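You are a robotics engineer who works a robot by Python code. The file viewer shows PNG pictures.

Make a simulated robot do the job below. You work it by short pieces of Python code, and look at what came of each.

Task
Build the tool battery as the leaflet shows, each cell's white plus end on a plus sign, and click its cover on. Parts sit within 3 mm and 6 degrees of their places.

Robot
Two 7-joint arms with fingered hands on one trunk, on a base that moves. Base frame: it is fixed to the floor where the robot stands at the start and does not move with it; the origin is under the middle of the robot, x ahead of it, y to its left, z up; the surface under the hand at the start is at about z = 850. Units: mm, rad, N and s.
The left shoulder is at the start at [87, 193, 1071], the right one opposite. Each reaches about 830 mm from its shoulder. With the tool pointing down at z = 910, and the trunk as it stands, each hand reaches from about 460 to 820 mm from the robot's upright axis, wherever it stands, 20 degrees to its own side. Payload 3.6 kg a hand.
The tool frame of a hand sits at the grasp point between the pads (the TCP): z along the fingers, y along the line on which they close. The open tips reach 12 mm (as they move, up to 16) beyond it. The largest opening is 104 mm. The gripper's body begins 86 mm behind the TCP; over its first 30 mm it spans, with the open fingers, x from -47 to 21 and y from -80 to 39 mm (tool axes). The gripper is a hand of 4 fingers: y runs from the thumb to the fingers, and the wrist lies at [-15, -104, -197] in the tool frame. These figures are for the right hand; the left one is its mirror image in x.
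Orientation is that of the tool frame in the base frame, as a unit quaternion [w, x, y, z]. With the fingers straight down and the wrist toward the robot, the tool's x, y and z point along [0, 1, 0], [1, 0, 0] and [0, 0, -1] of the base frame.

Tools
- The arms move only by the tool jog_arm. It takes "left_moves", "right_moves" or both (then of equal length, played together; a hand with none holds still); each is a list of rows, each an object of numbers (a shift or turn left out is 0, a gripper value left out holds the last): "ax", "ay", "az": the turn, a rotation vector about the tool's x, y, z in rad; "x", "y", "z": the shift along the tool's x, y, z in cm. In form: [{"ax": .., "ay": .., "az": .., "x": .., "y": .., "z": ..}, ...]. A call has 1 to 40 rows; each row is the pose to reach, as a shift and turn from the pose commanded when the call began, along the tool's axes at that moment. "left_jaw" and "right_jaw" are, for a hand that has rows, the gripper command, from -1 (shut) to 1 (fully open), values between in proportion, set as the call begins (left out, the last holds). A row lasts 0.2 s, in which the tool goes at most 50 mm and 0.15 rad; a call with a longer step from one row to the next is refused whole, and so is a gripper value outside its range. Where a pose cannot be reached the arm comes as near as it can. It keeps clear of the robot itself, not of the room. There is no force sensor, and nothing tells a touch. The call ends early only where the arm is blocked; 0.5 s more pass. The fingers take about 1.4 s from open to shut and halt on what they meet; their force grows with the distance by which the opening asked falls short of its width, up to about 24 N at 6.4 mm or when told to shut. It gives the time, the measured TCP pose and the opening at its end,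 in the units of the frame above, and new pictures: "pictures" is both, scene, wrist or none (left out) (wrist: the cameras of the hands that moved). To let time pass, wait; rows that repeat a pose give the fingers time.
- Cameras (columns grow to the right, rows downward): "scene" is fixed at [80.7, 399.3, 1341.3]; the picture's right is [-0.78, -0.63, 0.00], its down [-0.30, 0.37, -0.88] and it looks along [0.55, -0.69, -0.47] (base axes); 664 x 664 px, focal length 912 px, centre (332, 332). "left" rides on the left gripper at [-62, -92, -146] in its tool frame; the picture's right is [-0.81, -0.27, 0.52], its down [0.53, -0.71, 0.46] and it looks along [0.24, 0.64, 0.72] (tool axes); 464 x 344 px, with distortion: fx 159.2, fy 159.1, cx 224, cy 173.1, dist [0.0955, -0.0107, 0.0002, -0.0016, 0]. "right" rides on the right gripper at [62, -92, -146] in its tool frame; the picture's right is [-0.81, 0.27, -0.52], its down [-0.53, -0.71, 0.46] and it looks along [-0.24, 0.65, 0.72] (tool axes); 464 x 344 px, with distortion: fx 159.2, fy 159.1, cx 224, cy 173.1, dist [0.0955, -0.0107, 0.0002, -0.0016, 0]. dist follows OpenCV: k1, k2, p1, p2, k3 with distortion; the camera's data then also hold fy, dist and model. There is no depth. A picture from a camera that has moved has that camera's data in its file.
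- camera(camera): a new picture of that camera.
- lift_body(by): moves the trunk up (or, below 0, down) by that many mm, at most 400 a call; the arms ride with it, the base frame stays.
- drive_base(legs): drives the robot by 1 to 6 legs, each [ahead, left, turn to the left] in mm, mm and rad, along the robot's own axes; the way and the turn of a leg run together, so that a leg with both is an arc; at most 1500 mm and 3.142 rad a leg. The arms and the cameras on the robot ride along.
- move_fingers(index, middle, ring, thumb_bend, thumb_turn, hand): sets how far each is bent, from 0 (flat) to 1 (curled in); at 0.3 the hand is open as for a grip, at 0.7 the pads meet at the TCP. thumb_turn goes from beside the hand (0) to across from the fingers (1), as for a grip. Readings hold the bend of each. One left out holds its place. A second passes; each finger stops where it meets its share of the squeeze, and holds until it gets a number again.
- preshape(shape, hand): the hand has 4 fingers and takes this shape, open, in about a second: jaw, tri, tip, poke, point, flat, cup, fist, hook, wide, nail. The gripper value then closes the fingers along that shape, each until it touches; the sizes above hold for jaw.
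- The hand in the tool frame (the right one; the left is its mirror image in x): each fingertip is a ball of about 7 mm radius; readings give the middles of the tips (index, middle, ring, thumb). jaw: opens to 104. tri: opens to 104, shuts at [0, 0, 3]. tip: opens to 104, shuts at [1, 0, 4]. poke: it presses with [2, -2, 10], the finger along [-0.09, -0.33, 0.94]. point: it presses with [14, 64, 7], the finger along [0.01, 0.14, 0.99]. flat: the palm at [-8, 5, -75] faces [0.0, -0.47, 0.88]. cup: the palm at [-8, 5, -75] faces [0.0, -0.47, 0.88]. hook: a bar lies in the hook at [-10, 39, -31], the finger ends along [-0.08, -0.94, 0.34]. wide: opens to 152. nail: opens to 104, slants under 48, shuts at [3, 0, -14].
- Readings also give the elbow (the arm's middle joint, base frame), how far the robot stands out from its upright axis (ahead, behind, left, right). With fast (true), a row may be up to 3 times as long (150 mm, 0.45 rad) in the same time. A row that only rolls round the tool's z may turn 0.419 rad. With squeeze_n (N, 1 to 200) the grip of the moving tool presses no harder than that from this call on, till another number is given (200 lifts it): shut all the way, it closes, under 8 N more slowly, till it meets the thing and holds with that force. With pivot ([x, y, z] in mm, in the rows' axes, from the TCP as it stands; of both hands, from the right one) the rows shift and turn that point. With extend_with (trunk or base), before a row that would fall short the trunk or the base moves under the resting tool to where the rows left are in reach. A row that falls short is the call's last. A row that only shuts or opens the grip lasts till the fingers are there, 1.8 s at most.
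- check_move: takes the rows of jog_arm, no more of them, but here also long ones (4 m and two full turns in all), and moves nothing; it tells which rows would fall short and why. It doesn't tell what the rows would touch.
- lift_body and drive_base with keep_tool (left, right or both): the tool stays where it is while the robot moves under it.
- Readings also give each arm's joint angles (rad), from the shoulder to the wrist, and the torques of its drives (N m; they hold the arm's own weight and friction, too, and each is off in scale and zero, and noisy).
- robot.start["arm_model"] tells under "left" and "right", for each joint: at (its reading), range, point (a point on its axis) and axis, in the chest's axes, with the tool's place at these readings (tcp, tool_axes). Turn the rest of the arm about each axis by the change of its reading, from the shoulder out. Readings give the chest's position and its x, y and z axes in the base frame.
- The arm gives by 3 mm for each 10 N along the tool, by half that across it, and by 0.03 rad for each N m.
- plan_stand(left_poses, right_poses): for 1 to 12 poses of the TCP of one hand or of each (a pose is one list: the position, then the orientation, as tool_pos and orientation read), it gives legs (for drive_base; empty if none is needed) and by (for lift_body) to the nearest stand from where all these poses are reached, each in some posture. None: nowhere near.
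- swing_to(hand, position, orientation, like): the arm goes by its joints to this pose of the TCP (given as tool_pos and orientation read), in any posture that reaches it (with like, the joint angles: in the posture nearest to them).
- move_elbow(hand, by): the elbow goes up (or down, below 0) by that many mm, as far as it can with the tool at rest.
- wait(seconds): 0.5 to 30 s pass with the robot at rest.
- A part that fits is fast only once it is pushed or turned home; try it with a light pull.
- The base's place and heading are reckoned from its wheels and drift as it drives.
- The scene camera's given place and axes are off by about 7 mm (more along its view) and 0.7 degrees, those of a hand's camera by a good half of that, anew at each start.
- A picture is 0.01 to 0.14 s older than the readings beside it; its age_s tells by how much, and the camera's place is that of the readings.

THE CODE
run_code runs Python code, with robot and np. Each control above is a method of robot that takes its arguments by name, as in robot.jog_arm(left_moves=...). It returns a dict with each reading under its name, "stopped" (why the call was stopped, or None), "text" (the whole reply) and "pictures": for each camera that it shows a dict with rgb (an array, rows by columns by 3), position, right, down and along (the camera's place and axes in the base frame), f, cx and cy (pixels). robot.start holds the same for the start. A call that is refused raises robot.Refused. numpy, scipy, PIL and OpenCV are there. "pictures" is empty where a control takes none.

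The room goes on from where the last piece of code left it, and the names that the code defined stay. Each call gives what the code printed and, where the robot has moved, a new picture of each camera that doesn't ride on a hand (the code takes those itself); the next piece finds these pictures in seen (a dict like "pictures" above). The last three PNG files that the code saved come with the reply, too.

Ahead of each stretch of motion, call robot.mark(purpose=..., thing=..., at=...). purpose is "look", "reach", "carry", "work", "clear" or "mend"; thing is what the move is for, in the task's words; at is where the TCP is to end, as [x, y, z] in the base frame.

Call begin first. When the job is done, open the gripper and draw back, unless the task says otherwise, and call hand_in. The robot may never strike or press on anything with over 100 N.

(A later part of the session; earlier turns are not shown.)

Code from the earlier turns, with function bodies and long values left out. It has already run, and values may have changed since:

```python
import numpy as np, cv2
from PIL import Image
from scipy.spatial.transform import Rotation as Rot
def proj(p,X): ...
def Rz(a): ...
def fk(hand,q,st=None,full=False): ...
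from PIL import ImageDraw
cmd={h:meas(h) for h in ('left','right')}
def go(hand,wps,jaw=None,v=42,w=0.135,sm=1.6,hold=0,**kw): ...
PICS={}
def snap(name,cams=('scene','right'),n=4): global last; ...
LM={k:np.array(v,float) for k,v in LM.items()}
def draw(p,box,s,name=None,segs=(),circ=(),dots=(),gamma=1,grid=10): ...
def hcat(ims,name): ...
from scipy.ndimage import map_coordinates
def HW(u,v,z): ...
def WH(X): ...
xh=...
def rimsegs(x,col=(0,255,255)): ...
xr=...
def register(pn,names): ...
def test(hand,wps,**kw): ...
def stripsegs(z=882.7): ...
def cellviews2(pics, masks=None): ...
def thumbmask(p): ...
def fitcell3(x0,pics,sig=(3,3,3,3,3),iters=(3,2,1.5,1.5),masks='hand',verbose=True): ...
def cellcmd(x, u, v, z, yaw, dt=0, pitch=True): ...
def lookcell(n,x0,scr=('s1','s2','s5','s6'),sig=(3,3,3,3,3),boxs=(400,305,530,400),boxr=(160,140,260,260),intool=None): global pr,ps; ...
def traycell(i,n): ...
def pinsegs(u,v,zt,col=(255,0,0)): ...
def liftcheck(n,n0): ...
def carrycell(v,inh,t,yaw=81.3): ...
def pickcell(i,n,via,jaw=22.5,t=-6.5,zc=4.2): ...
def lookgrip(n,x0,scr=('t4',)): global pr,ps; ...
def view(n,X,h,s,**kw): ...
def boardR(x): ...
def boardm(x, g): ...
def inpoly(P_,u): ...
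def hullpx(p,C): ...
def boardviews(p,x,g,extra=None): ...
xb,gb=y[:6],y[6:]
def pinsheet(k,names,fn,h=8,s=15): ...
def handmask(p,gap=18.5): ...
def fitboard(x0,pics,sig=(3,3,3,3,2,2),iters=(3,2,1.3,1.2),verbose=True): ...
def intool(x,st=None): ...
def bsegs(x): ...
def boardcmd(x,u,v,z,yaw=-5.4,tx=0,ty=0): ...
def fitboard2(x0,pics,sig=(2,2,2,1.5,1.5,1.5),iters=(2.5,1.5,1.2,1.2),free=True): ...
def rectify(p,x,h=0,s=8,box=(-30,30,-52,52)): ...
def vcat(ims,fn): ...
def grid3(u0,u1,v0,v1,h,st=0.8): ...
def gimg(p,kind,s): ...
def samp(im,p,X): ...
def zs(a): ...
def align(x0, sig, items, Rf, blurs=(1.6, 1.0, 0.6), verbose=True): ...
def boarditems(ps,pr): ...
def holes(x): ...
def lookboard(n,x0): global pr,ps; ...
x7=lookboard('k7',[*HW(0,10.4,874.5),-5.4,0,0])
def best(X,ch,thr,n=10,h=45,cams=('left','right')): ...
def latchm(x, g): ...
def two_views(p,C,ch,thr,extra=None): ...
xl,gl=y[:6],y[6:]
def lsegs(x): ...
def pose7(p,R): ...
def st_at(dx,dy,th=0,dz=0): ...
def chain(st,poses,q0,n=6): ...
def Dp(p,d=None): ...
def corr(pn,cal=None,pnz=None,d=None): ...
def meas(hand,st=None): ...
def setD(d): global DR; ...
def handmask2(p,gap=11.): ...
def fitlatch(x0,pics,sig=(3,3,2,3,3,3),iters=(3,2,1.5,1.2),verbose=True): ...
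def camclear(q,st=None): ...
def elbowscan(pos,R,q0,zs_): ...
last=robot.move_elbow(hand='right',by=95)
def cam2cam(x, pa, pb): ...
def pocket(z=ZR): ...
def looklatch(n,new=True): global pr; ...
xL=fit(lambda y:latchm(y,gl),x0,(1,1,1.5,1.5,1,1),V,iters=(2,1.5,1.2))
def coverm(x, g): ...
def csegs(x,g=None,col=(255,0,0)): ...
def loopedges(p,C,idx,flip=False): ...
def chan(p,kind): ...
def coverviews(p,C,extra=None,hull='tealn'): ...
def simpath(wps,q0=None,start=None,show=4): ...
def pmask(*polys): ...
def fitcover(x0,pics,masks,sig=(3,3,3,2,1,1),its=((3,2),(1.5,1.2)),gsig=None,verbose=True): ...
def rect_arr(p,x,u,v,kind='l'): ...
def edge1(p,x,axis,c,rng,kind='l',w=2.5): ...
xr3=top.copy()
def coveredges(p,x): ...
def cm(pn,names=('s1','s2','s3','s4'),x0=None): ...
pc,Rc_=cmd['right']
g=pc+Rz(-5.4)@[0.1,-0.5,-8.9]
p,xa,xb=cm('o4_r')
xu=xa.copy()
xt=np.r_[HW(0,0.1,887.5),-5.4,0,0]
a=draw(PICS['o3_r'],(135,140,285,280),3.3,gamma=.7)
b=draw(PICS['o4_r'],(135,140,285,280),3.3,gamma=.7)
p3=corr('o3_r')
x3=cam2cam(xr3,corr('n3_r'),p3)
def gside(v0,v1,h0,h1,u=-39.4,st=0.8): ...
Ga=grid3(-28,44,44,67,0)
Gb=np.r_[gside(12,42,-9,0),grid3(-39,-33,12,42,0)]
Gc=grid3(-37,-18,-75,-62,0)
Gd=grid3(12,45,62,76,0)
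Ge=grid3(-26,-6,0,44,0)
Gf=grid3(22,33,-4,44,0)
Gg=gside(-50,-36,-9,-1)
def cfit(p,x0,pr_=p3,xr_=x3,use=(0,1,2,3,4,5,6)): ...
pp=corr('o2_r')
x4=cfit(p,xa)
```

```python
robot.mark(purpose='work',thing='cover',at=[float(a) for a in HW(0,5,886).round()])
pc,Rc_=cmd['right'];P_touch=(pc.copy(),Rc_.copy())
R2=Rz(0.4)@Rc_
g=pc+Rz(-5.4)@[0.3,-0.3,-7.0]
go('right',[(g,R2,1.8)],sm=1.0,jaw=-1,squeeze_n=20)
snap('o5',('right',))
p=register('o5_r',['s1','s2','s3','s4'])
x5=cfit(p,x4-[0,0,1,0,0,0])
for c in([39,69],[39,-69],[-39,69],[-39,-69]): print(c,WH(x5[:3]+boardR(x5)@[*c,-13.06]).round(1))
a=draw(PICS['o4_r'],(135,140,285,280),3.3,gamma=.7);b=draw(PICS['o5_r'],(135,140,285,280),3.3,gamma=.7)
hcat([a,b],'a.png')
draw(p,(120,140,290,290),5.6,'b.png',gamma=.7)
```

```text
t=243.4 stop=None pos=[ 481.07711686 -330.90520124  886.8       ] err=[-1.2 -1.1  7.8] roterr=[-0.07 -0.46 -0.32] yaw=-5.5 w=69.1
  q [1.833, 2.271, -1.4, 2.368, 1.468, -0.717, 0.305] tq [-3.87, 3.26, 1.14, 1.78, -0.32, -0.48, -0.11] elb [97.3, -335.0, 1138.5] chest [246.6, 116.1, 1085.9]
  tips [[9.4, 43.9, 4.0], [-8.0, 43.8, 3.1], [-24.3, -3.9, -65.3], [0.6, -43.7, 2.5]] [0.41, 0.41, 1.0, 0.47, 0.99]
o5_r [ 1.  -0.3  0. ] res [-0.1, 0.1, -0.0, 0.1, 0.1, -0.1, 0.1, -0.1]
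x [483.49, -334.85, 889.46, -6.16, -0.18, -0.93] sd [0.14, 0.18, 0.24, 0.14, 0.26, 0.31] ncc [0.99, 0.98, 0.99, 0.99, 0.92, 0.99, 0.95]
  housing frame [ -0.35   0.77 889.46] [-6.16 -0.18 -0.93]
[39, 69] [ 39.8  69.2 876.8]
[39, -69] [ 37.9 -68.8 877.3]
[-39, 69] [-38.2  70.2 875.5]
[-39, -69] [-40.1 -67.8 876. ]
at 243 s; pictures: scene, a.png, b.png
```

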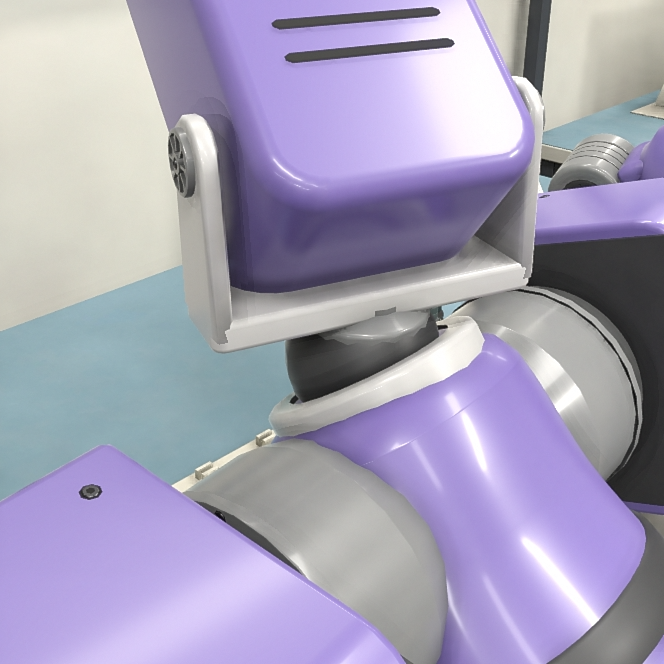

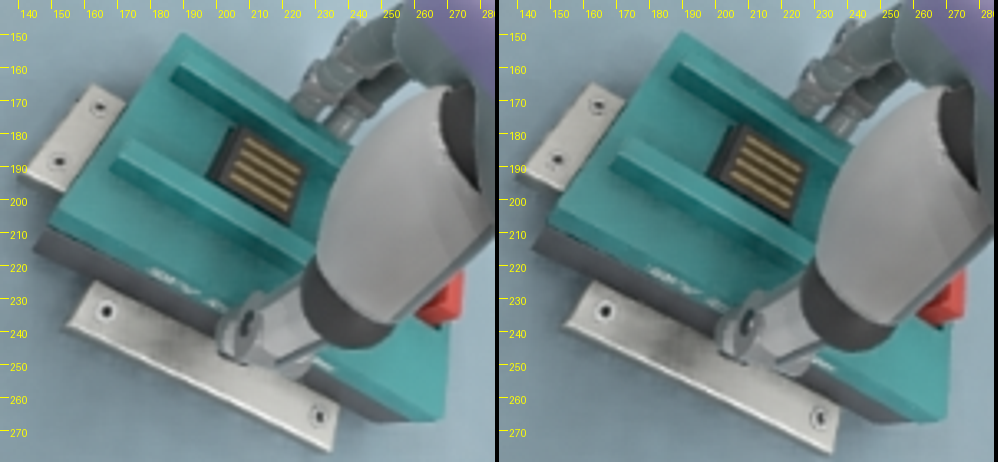

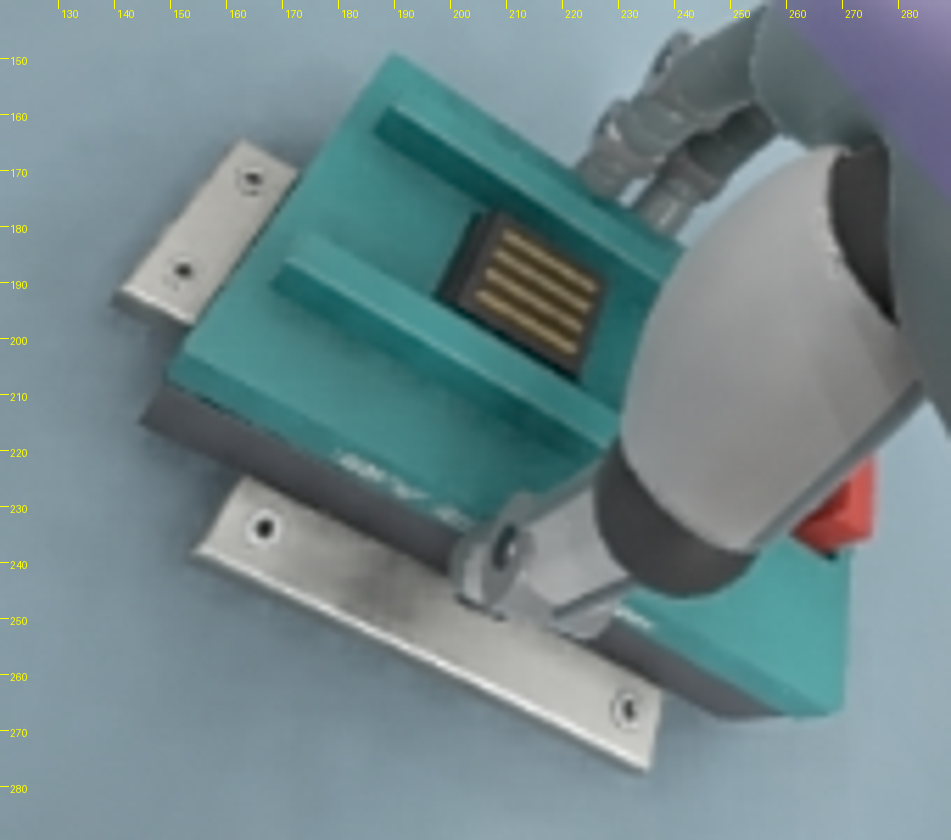

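```python
def force(st,st0):
    q=np.array(st['right_joint angles']);Jv=[]
    p0,R0=fk('right',q,st)[:2]
    for i in range(7):
        dq=q.copy();dq[i]+=1e-4;p1,R1=fk('right',dq,st)[:2]
        Jv.append(np.r_[(p1-p0)/1e-4/1000,Rot.from_matrix(R1@R0.T).as_rotvec()/1e-4])
    Jv=np.array(Jv);dt=np.array(st['right_joint torques'])-np.array(st0['right_joint torques'])
    F=np.linalg.lstsq(Jv[:,:3],dt,rcond=None)[0]
    return F.round(1),(dt-Jv[:,:3]@F).round(2)
for k in('o3_r','o4_r','o5_r'): print(k,force(PICS[k]['st'],PICS['o2_r']['st']))
print(last['text'][:1500])
```

```text
o3_r (array([-1. ,  0.8,  1.6]), array([ 0.17, -0.03, -0.06,  0.05, -0.13, -0.12, -0.09]))
o4_r (array([ 1.2, -0.4, -4.4]), array([ 0.01,  0.03, -0.02,  0.06, -0.12,  0.06, -0.11]))
o5_r (array([  0.6,   1.8, -14.4]), array([ 0.03,  0.13, -0.11,  0.21, -0.43,  0.25, -0.15]))
time: 243.4
left_tool_pos: [628.6, 438.8, 1020.3]
left_orientation: [0.002, 0.707, 0.707, 0.001]
left_grip_width: 43.9
left_shape: nail
left_bend: [0.63, 0.93, 0.95, 0.41, 1.0]
left_fingertips: [[-0.7, 29.2, -14.8], [8.1, -3.6, -46.9], [25.3, -6.5, -56.0], [-1.4, -29.8, -14.5]]
left_joint angles: [2.267, 1.468, -1.154, 2.178, 1.457, -1.497, 0.703]
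left_joint torques: [8.87, -0.9, 7.07, -2.23, -0.42, 0.54, 0.1]
left_elbow: [319.9, 617.4, 1091.9]
right_tool_pos: [488.5, -327.8, 886.8]
right_orientation: [0.006, 0.739, 0.673, 0.006]
right_grip_width: 69.1
right_shape: tri
right_bend: [0.41, 0.41, 1.0, 0.47, 0.99]
right_fingertips: [[9.4, 43.9, 4.0], [-8.0, 43.8, 3.1], [-24.3, -3.9, -65.3], [0.6, -43.7, 2.5]]
right_joint angles: [1.833, 2.271, -1.4, 2.368, 1.468, -0.717, 0.305]
right_joint torques: [-3.87, 3.26, 1.14, 1.78, -0.32, -0.48, -0.11]
right_elbow: [97.3, -335.0, 1138.5]
right joints allow a turn about the tool's z of: [0.349, -2.443]
trunk travel left (down, up): [-303.0, 233.0]
robot x, y, heading: [178.6, 114.9, 0.005]
stands out: [519.0, 284.0, 569.0, 536.0]
chest position: [246.6, 116.1, 1085.9]
chest axes: [[0.8297, 0.0011, -0.5581], [-0.0019, 1.0, -0.0008], [0.5581, 0.0017, 0.8297]]
at 243 s; pictures: none, as the robot has not moved
```

```python
pc,Rc_=cmd['right']
g=pc+[0,0,-8.0]
go('right',[(g,Rc_,2.0)],sm=1.0,jaw=-1,squeeze_n=24)
snap('o6',('right',))
print(force(last,PICS['o2_r']['st']))
p=register('o6_r',['s1','s2','s3','s4'])
x6=cfit(p,x5-[0,0,1,0,0,0])
for c in([39,69],[39,-69],[-39,69],[-39,-69]): print(c,WH(x6[:3]+boardR(x6)@[*c,-13.06]).round(1))
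a=draw(PICS['o5_r'],(135,140,285,280),3.3,gamma=.7);b=draw(PICS['o6_r'],(135,140,285,280),3.3,gamma=.7)
hcat([a,b],'a.png')
draw(p,(120,140,290,290),5.6,'b.png',gamma=.7)
```

```text
t=244.7 stop=None pos=[ 482.0764172  -331.30694596  883.1       ] err=[-0.2 -1.5 12.1] roterr=[-0.58 -0.92 -0.24] yaw=-5.4 w=68.9
  q [1.831, 2.271, -1.415, 2.37, 1.447, -0.696, 0.312] tq [-7.08, 1.53, -3.38, 2.08, -0.3, -2.01, -0.24] elb [97.3, -335.0, 1138.5] chest [245.8, 117.3, 1087.2]
  tips [[9.4, 43.9, 4.0], [-8.0, 43.8, 3.1], [-24.3, -3.9, -65.3], [0.6, -43.7, 2.5]] [0.42, 0.42, 1.0, 0.47, 0.99]
(array([  2.6,   1.4, -29.8]), array([-0.04,  0.03,  0.02,  0.19, -0.43,  0.06, -0.15]))
o6_r [ 1.1 -0.7 -0.1] res [0.1, 0.2, -0.0, 0.1, -0.1, -0.2, 0.1, -0.1]
x [483.31, -334.78, 889.66, -6.48, -0.4, -1.58] sd [0.12, 0.18, 0.22, 0.13, 0.25, 0.3] ncc [0.98, 0.97, 0.99, 0.98, 0.91, 0.99, 0.87]
  housing frame [ -0.54   0.82 889.66] [-6.48 -0.4  -1.58]
[39, 69] [ 40.1  69.  877.2]
[39, -69] [ 37.5 -69.  878.2]
[-39, 69] [-37.9  70.4 875.1]
[-39, -69] [-40.5 -67.5 876. ]
at 245 s; pictures: scene, a.png, b.png
```

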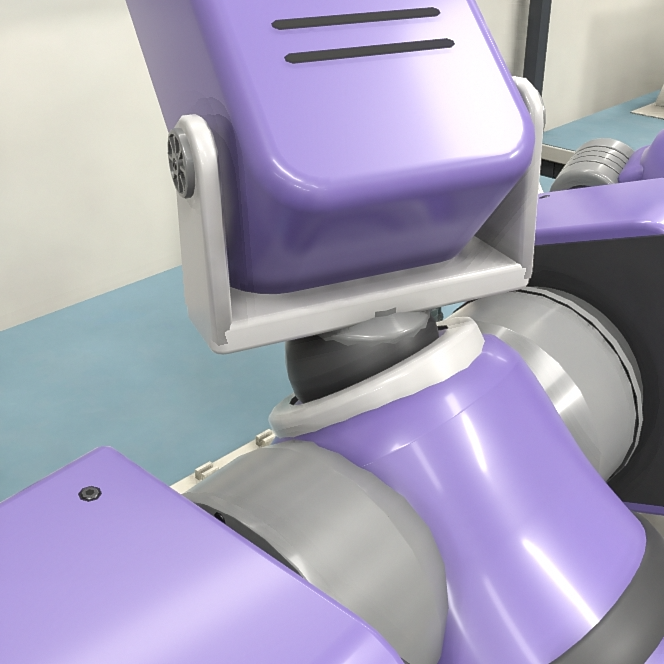

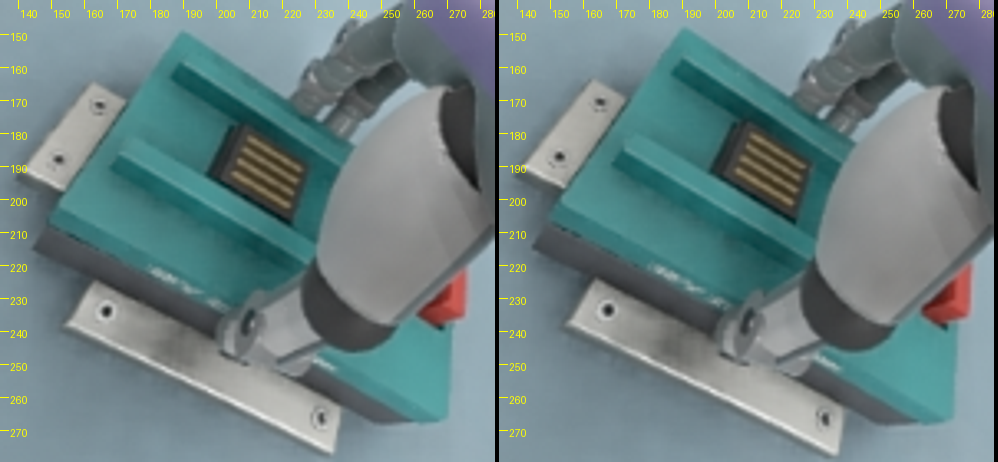

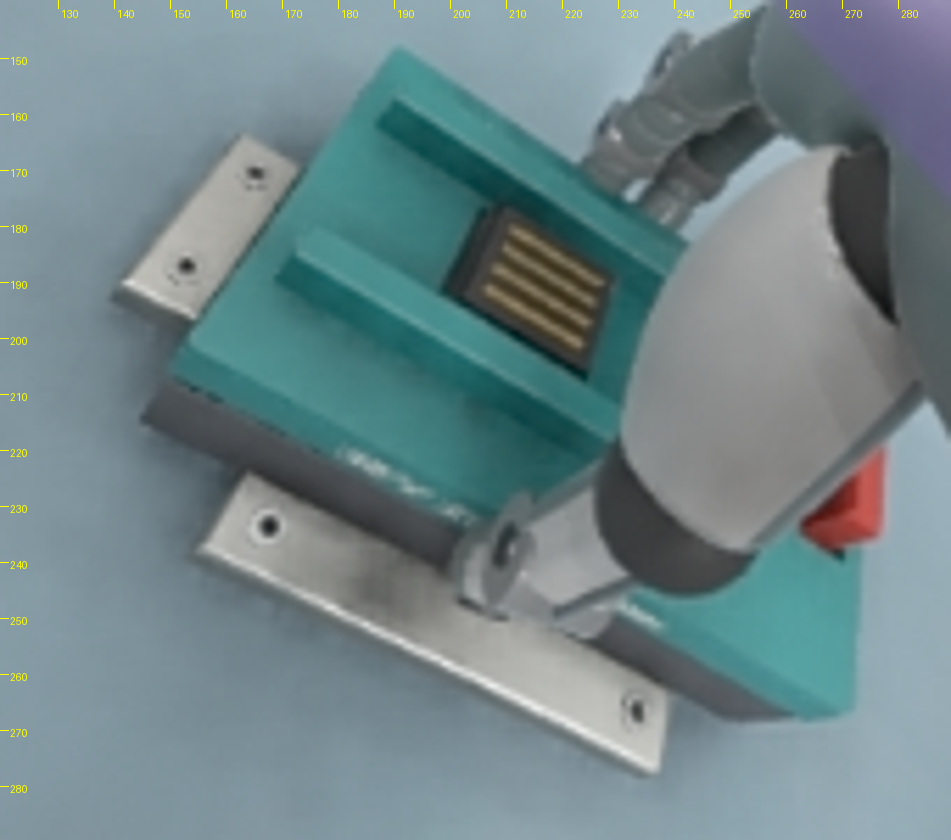

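```python
def sideview(p,u=-39,s=7,v0=-80,v1=80,z0=852,z1=900):
    v,z=np.meshgrid(np.arange(v1,v0,-1/s),np.arange(z1,z0,-1/s))
    X=np.c_[(xh[:2]+(Rz(xh[3])[:2,:2]@np.vstack([np.full(v.size,u),v.ravel()])).T),z.ravel()];U=proj(p,X)
    im=np.stack([map_coordinates(p['rgb'][...,k],[U[:,1],U[:,0]],order=3).reshape(v.shape) for k in range(3)],-1)
    im=Image.fromarray((255*(np.clip(im,0,255)/255)**.7).astype(np.uint8));d=ImageDraw.Draw(im)
    for vv in range(-70,71,10): d.line([((v1-vv)*s,0),((v1-vv)*s,8)],fill=(255,255,0));d.text(((v1-vv)*s+2,8),str(vv),fill=(255,255,0))
    for zz in(859.4,874.4,887.5): 
        for vv in range(-80,81,20): d.line([((v1-vv)*s-8,(z1-zz)*s),((v1-vv)*s+8,(z1-zz)*s)],fill=(255,0,0))
    return im
vcat([sideview(corr(k),s=6) for k in('o3_r','o4_r','o6_r')],'a.png')
xt=np.r_[HW(0,0,889.5),-5.4,0,0]
vcat([rectify(corr(k),xt,0,6,(-54,48,-80,80)) for k in('o4_r','o6_r')],'b.png')
```

```text
at 245 s; pictures: a.png, b.png
```

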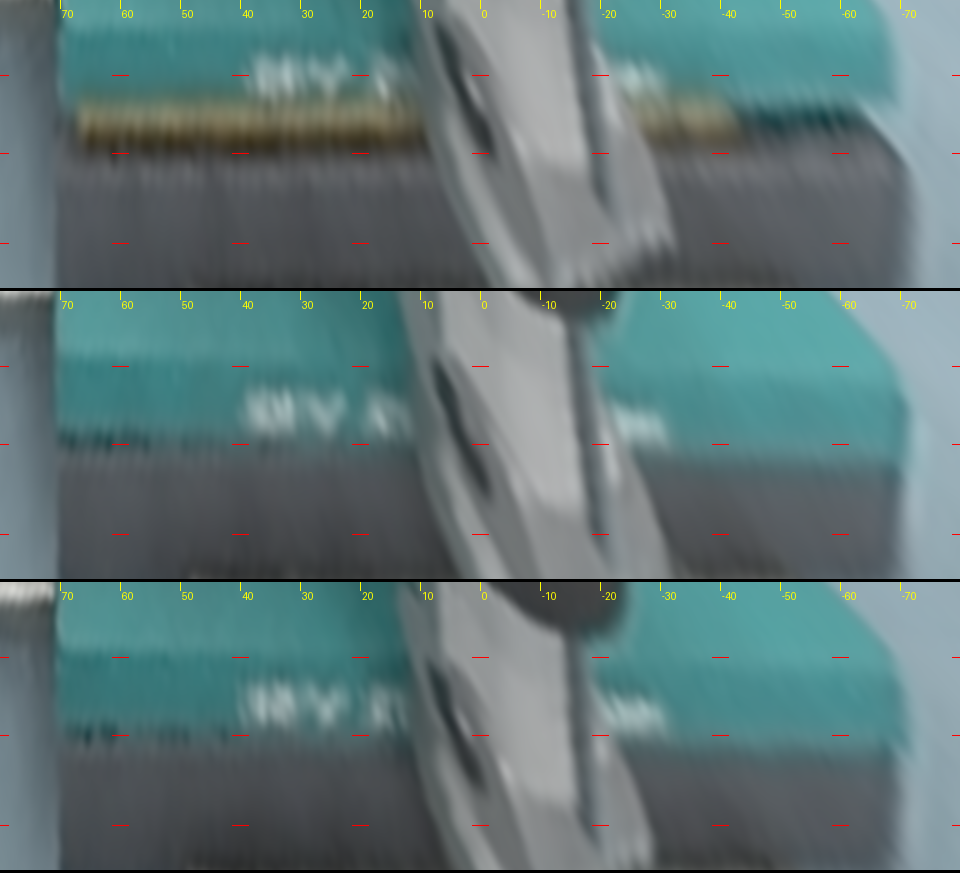

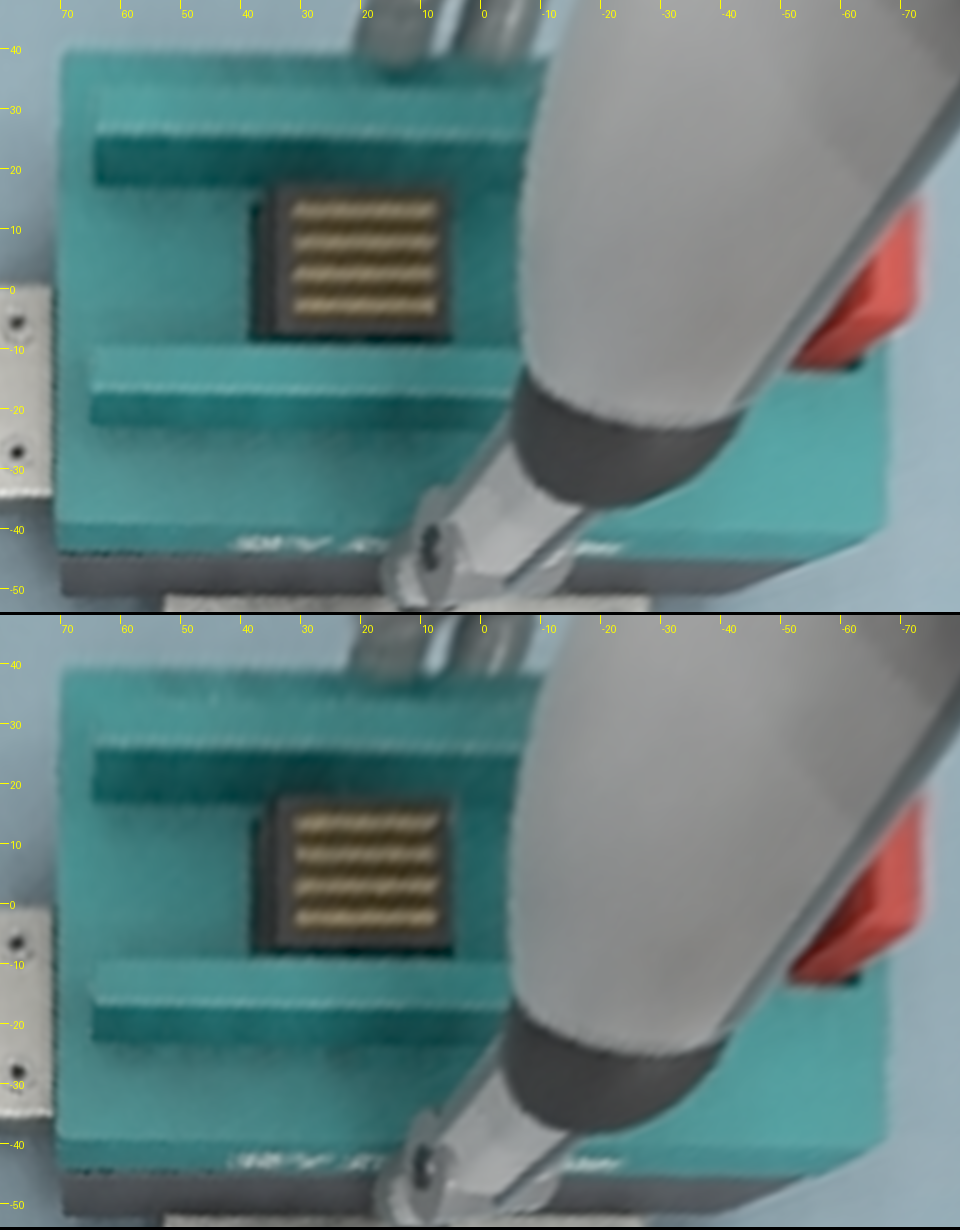

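```python
robot.mark(purpose='work',thing='cover',at=[float(a) for a in HW(0,5,888).round()])
pc,Rc_=cmd['right']
g=np.r_[pc[:2],888.0]
go('right',[(np.r_[pc[:2],882.5],Rc_,5),(g,Rc_,2.5)],sm=1.0)
snap('o7',('right',))
print(force(last,PICS['o2_r']['st']))
p=register('o7_r',['s1','s2','s3','s4'])
x7c=cfit(p,x5+[0,0,1,0,0,0])
for c in([39,69],[39,-69],[-39,69],[-39,-69]): print(c,WH(x7c[:3]+boardR(x7c)@[*c,-13.06]).round(1))
vcat([sideview(corr(k),s=6) for k in('o4_r','o6_r','o7_r')],'a.png')
draw(p,(120,140,290,290),5.6,'b.png',gamma=.7)
```

```text
t=246.4 stop=None pos=[ 482.37711488 -330.90747016  888.7       ] err=[ 0.1 -1.1  0.7] roterr=[-0.14 -0.21 -0.08] yaw=-5.2 w=70.0
  q [1.822, 2.276, -1.382, 2.368, 1.492, -0.723, 0.29] tq [0.0, 6.11, 7.17, 0.3, -0.19, 0.86, 0.1] elb [100.0, -334.8, 1140.9] chest [248.1, 115.0, 1087.0]
  tips [[9.1, 45.2, 3.5], [-9.2, 44.4, 4.3], [-24.3, -3.9, -65.3], [0.6, -43.7, 2.5]] [0.41, 0.41, 1.0, 0.47, 0.99]
(array([-3.1,  0.5,  6.1]), array([ 0.01,  0.08, -0.08,  0.03, -0.02,  0.18, -0.03]))
o7_r [ 2.1 -1.5 -0. ] res [-0.0, 0.1, 0.1, 0.1, 0.1, -0.1, -0.0, -0.2]
x [483.23, -335.16, 891.95, -5.97, 0.51, -0.57] sd [0.13, 0.18, 0.23, 0.13, 0.25, 0.3] ncc [0.99, 0.98, 1.0, 0.99, 0.92, 0.99, 0.95]
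  housing frame [ -0.58   0.43 891.95] [-5.97  0.51 -0.57]
[39, 69] [ 39.2  69.1 879.9]
[39, -69] [ 37.9 -68.8 878.7]
[-39, 69] [-38.8  69.9 879.1]
[-39, -69] [-40.1 -68.1 877.9]
at 246 s; pictures: scene, a.png, b.png
```

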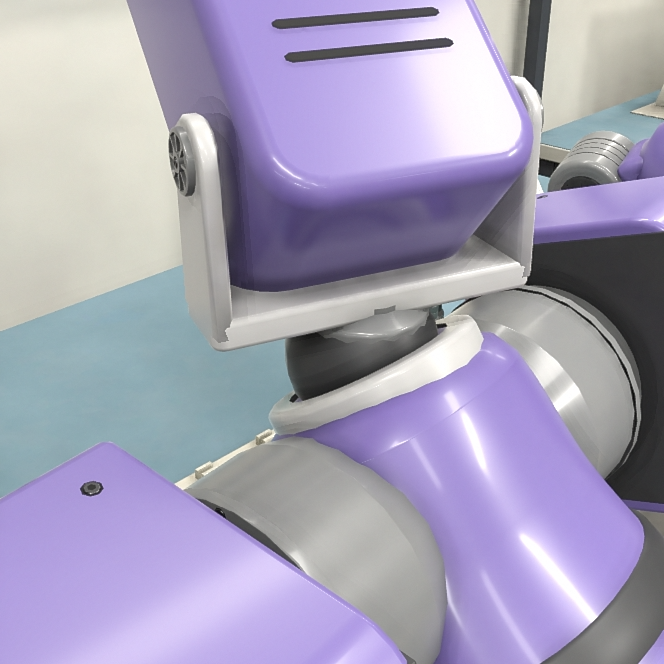

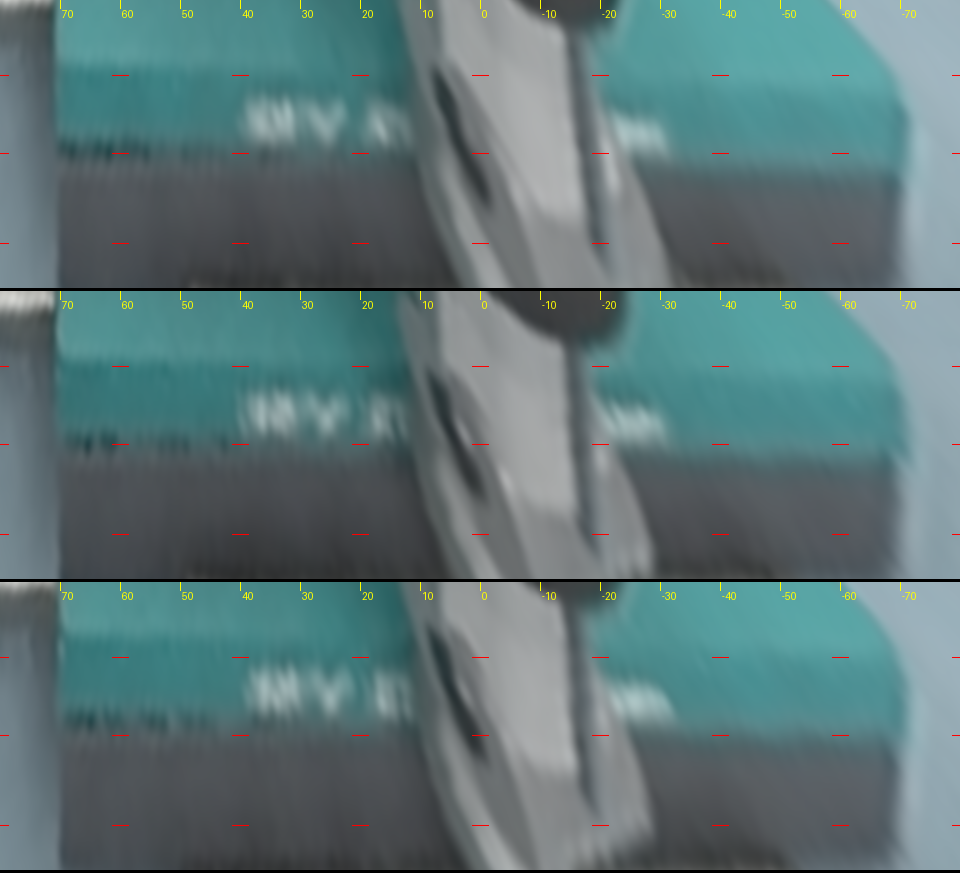

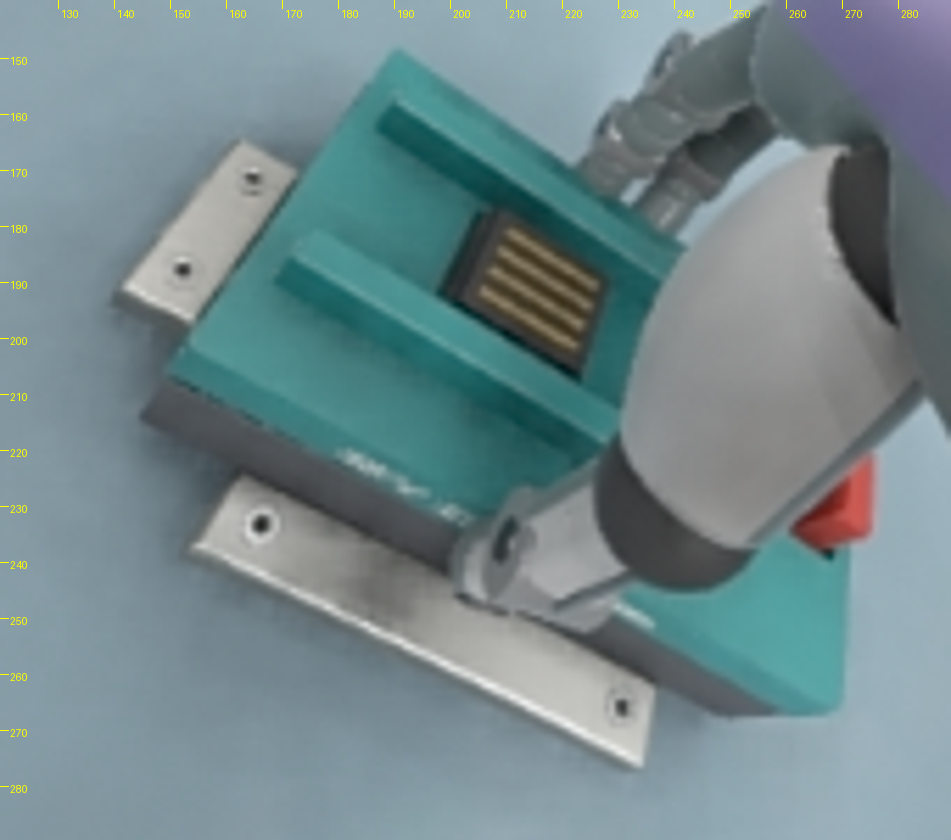

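```python
print(list(PICS))
xt=np.r_[HW(0,0,874.4),-5.4,0,0]
vcat([rectify(corr(k),xt,0,6,(-50,-20,-80,80)) for k in('o1_r','o2_r','o3_r','o4_r','o7_r')],'a.png')
vcat([rectify(corr(k),xt,0,6,(-50,50,-80,80)) for k in('m10_r',)],'b.png')
```

```text
['p0_s', 'p0_r', 'p0_l', 'p1_s', 'p2_s', 'p2_r', 'p3_s', 'p3_r', 'p4_s', 'p4_r', 'p5_s', 'p5_r', 'p6_s', 'p6_r', 'p7_s', 'p7_r', 'p8_s', 'p8_r', 'p9_s', 'p9_r', 'p10_s', 'p10_r', 'p11_s', 'p11_r', 'p12_s', 'p12_r', 'p13_s', 'p13_r', 'p14_s', 'p14_r', 'p15_s', 'p15_r', 'q1_s', 'q1_r', 'q1_l', 'q2_r', 'q2_l', 'q3_r', 'q3_l', 'q4_r', 'q4_l', 'q4_s', 'q5_r', 'q5_l', 'q6_r', 'q6_l', 'q6_s', 'q7_s', 'q7_r', 'q7_l', 'q8_s', 'q8_r', 'q8_l', 'q9_r', 'q9_l', 'q10_r', 'q10_l', 'q11_r', 'q11_l', 'q12_r', 'q12_l', 'q12_s', 'q13_r', 'q13_l', 'q14_r', 'q14_l', 'q15_s', 'q15_r', 'q15_l', 'q16_r', 'q16_l', 'q17_s', 'q17_r', 'q17_l', 'q18_s', 'q18_r', 'q18_l', 'h1_s', 'h1_r', 'h1_l', 'h2_s', 'h2_r', 'h2_l', 'h3_s', 'h3_r', 'h3_l', 'h4_s', 'h4_r', 'h4_l', 'h5_s', 'h5_r', 'h5_l', 'h6_s', 'h6_r', 'h6_l', 'h7_s', 'h7_r', 'h7_l', 'h8_s', 'h8_r', 'h8_l', 'h9_s', 'h9_r', 'h9_l', 'c0_s', 'c0_l', 'c0_r', 'c1_s', 'c1_r', 'c2_s', 'c2_r', 'c3_s', 'c3_r', 'c3_l', 'c4_s', 'c4_r', 'c5_s', 'c5_r', 'c6_s', 'c6_r', 'c7_s', 'c7_r', 'c8_s', 'c8_r', 'c9_s', 'c9_r', 'c10_s', 'c10_r', 'd1_s', 'd1_r', 'd2_s', 'd2_r', 'd3_s', 'd3_r', 'd4_s', 'd4_r', 'd5_s', 'd5_r', 'e1_s', 'e1_r', 'e2_s', 'e2_r', 'e3_s', 'e3_r', 'e4_s', 'e4_r', 'e5_s', 'e5_r', 'e6_s', 'e6_r', 'e7_s', 'e7_r', 'e8_s', 'e8_r', 'f1_s', 'f1_r', 'f2_s', 'f2_r', 'f3_s', 'f3_r', 'f4_s', 'f4_r', 'f5_s', 'f5_r', 'g1_s', 'g1_r', 'g2_r', 'g3_s', 'g3_r', 'g4_s', 'g4_r', 'g5_s', 'g5_r', 'g6_s', 'g6_r', 'k1_s', 'k1_r', 'k2_s', 'k2_r', 'k3_s', 'k3_r', 'k4_s', 'k4_r', 'k5_s', 'k5_r', 'k6_s', 'k6_r', 'k7_s', 'k7_r', 'k8_s',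 'k8_r', 'm0_s', 'm0_r', 'm0_l', 'm1_s', 'm1_r', 'm2_s', 'm2_r', 'm3_s', 'm3_r', 'm4_s', 'm4_r', 'm5_r', 'm6_r', 'm7_r', 'm8_r', 'm9_r', 'm10_r', 'n1_s', 'n1_r', 'n2_s', 'n2_r', 'n3_s', 'n3_r', 'n4_r', 'o1_r', 'o2_r', 'o3_r', 'o4_r', 'o5_r', 'o6_r', 'o7_r']
at 246 s; pictures: a.png, b.png
```

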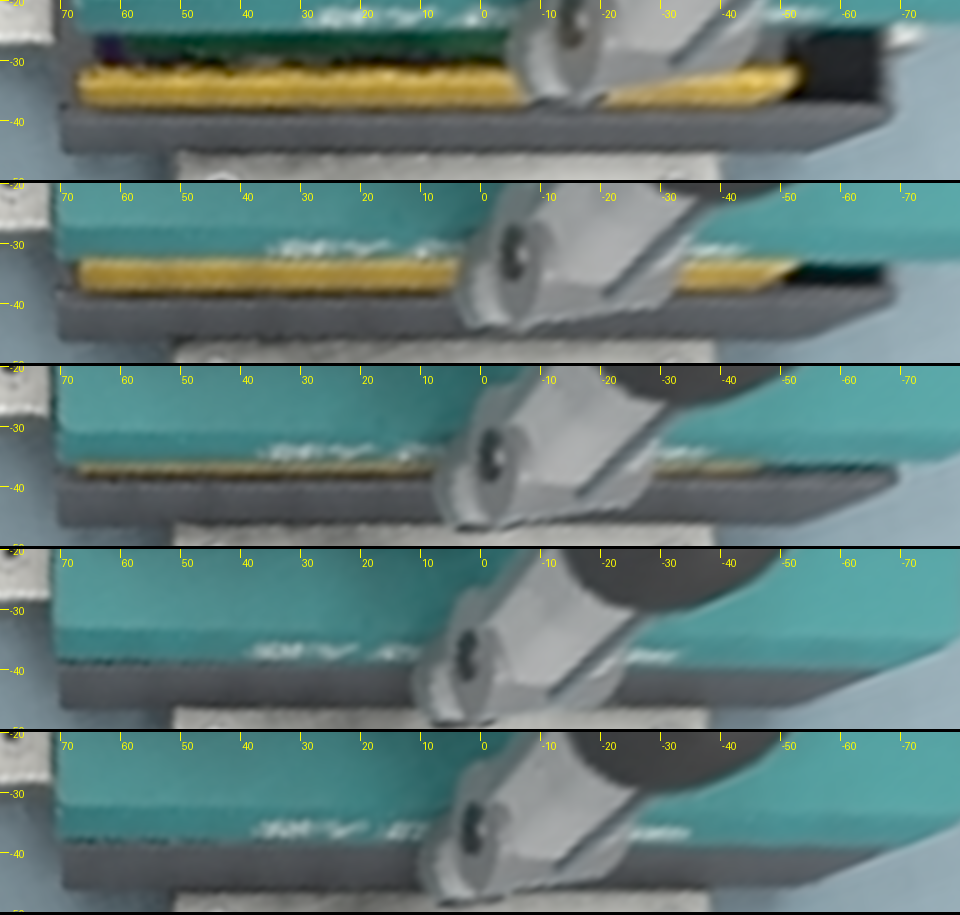

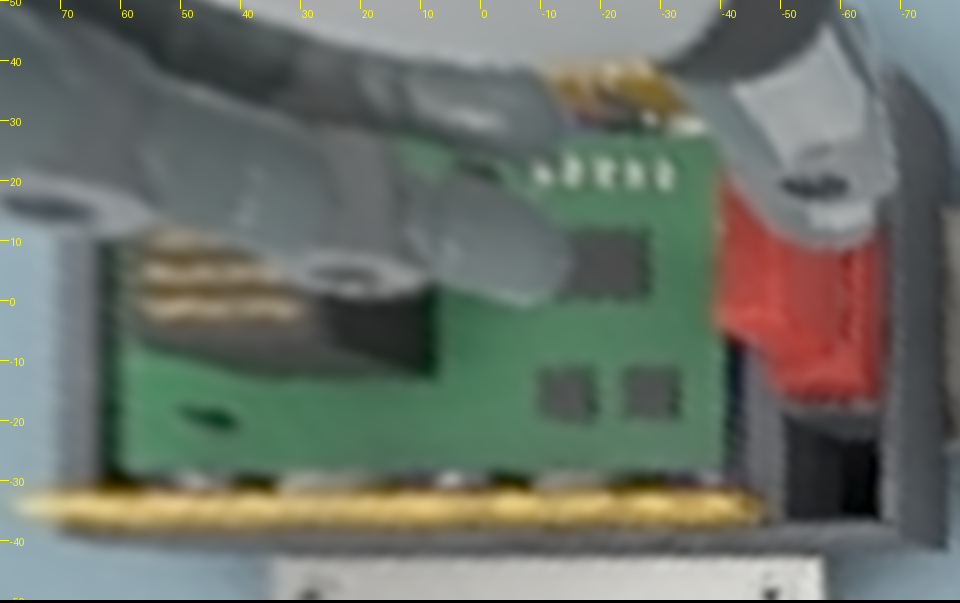

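```python
draw(PICS['p0_s'],(0,0,664,664),1.4,'a.png',gamma=.8,grid=50)
ims=[]
for k in('n1_r','n2_r'):
    pp=corr(k);c=proj(pp,xr3[:3])[0];print(k,c,pp['position'])
    ims.append(draw(pp,(int(c[0]-75),int(c[1]-70),int(c[0]+75),int(c[1]+70)),3.3,gamma=.7))
hcat(ims,'b.png')
```

```text
n1_r [213.66863948 208.33391544] [ 894.3715573  -208.27879471 1041.840138  ]
n2_r [227.17883396 201.15245794] [ 898.91584352 -207.48728823 1014.74477715]
at 246 s; pictures: a.png, b.png
```

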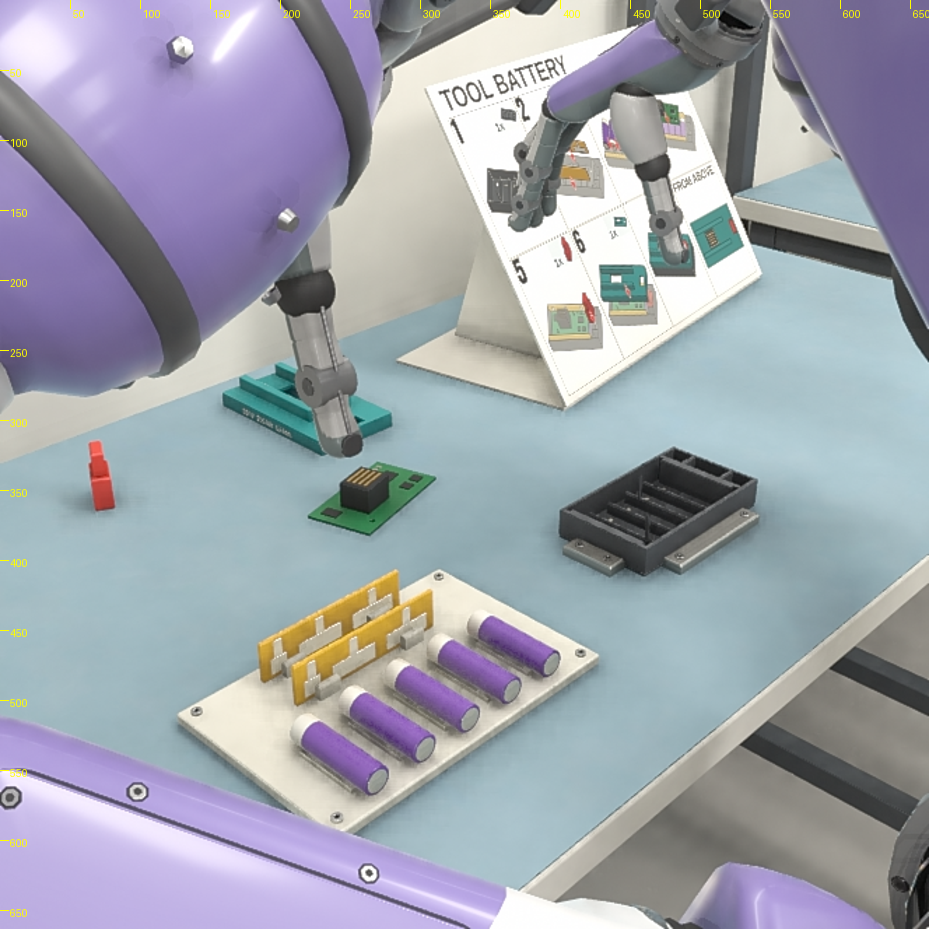

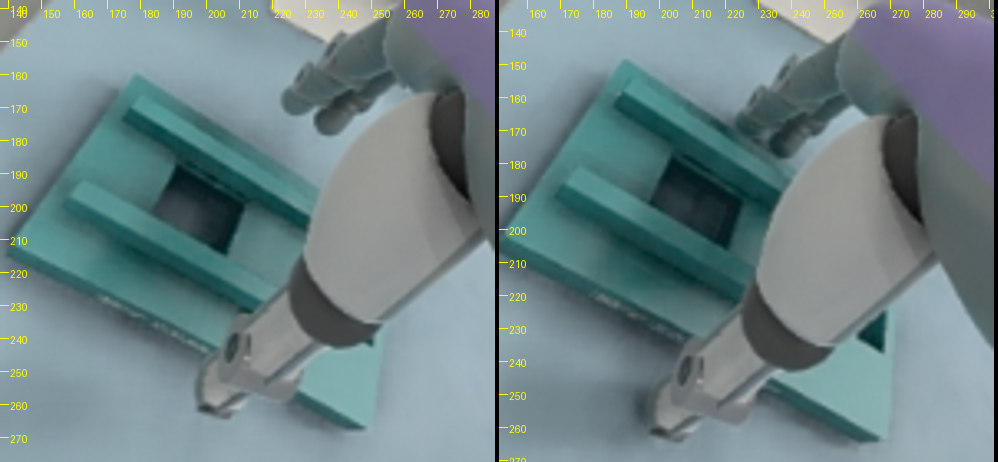

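```python
ks=[k for k in PICS if k.endswith('_s') and k[0] in 'pqhcdefgk']
def med(box,ks=ks):
    A=np.array([PICS[k]['rgb'] for k in ks]);return np.median(A,0)
pm=dict(corr('p0_s'));pm['rgb']=med(None)
a=draw(pm,(150,245,290,335),7,gamma=.7)
b=draw(pm,(390,310,550,420),6,gamma=.6)
vcat([a,b],'a.png')
draw(pm,(410,110,550,245),7,'b.png',gamma=.9)
```

```text
at 246 s; pictures: a.png, b.png
```

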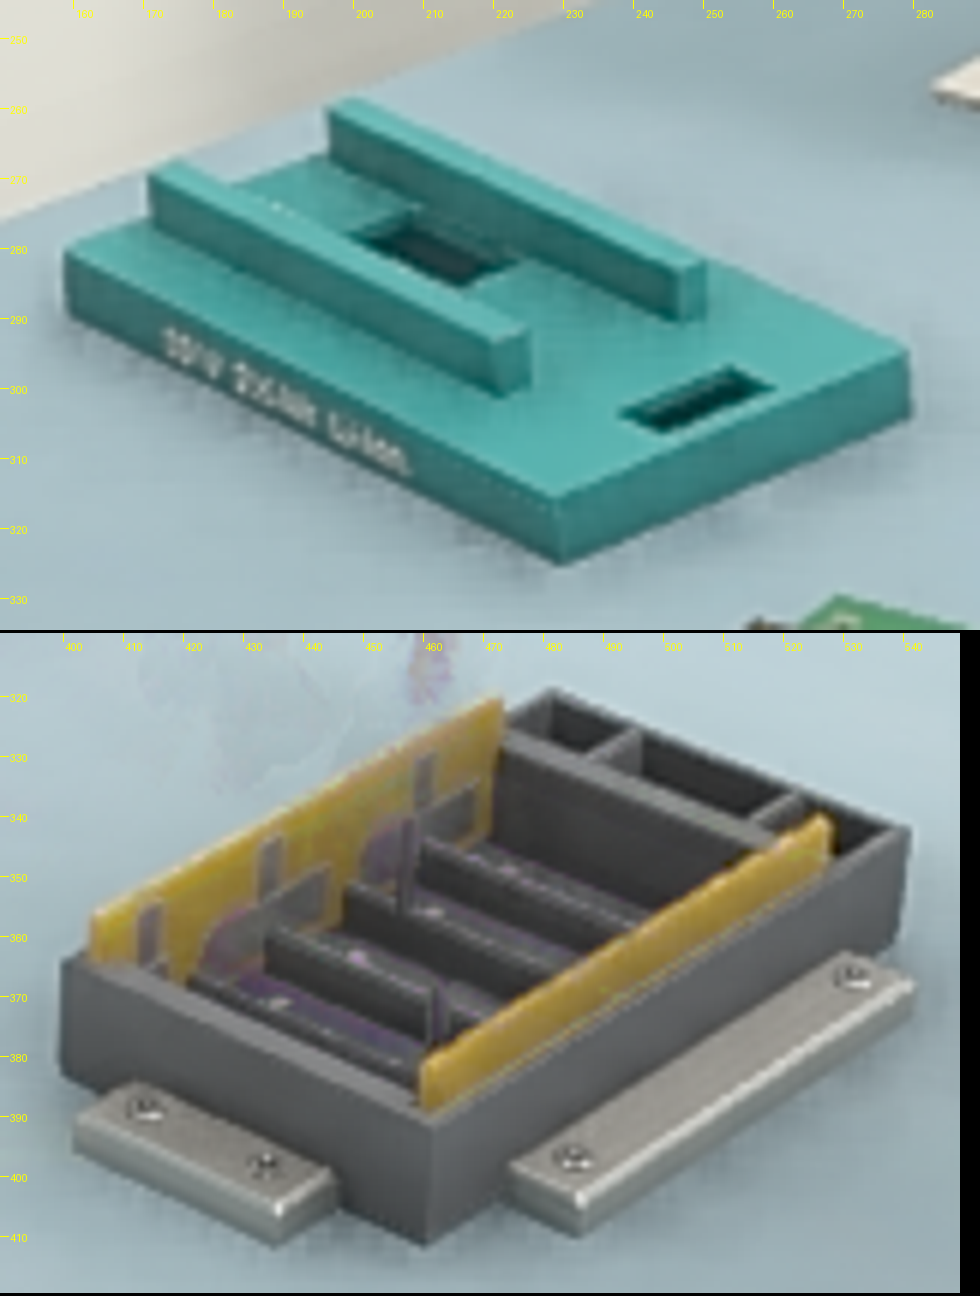

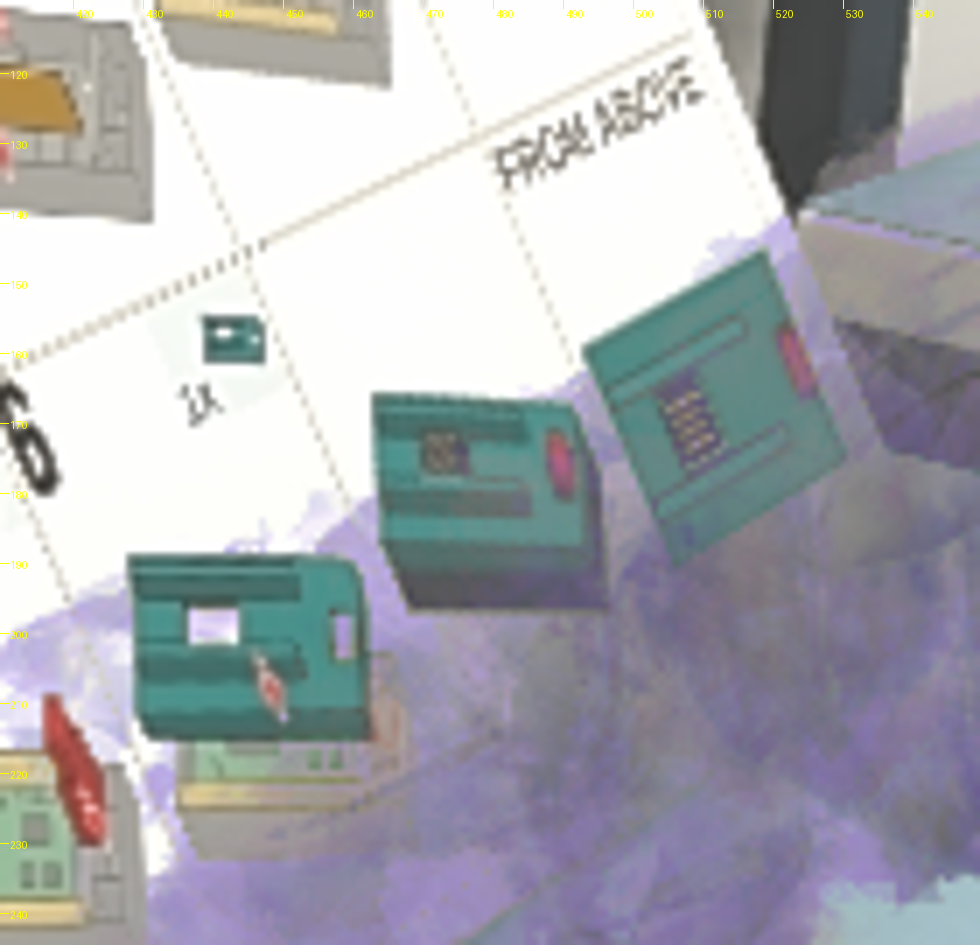

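```python
print(gb,gl)
print({k:WH(v).round(2) for k,v in LM.items() if k[0]=='s'})
ims=[];ims2=[]
for k in('o2_r','o3_r','o4_r','o7_r'):
    pp=corr(k);print(k,WH(pp['position']).round(1))
    ims.append(draw(pp,(188,170,236,218),10,segs=bsegs(x7)[12:],gamma=.7))
    ims2.append(draw(pp,(245,210,285,250),12,segs=lsegs(xL)[12:],gamma=.7))
def cat(ims,n=2):
    w,h=ims[0].size;o=Image.new('RGB',(w*n,h*((len(ims)+n-1)//n)))
    for i,im in enumerate(ims): o.paste(im,((i%n)*w,(i//n)*h))
    return o
cat(ims).save('a.png');cat(ims2).save('b.png')
```

```text
[55.74474293 99.39659038  2.18824472  0.26874157 11.90256834 25.38674496
 29.55808413 21.40411   ] [30.30317028 14.73477289 26.02801111 22.37790867  9.34514647 19.52724376
  0.01381386 -0.06011614]
{'s1': array([ 12.86,  79.19, 859.39]), 's2': array([-13.14,  79.14, 859.39]), 's3': array([-48.23,  41.5 , 859.36]), 's4': array([-48.01, -40.58, 859.31]), 's5': array([ 48.2 ,  41.85, 859.38]), 's7': array([ 13.2, -78.1, 859.4]), 's6': array([ 48.92, -40.56, 859.37]), 's8': array([-12.7, -78.1, 859.4])}
o2_r [ -96.4   66.8 1056.3]
o3_r [ -97.4   67.9 1045.9]
o4_r [ -97.5   67.7 1037.6]
o7_r [ -98.    66.2 1037.9]
at 246 s; pictures: a.png, b.png
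```

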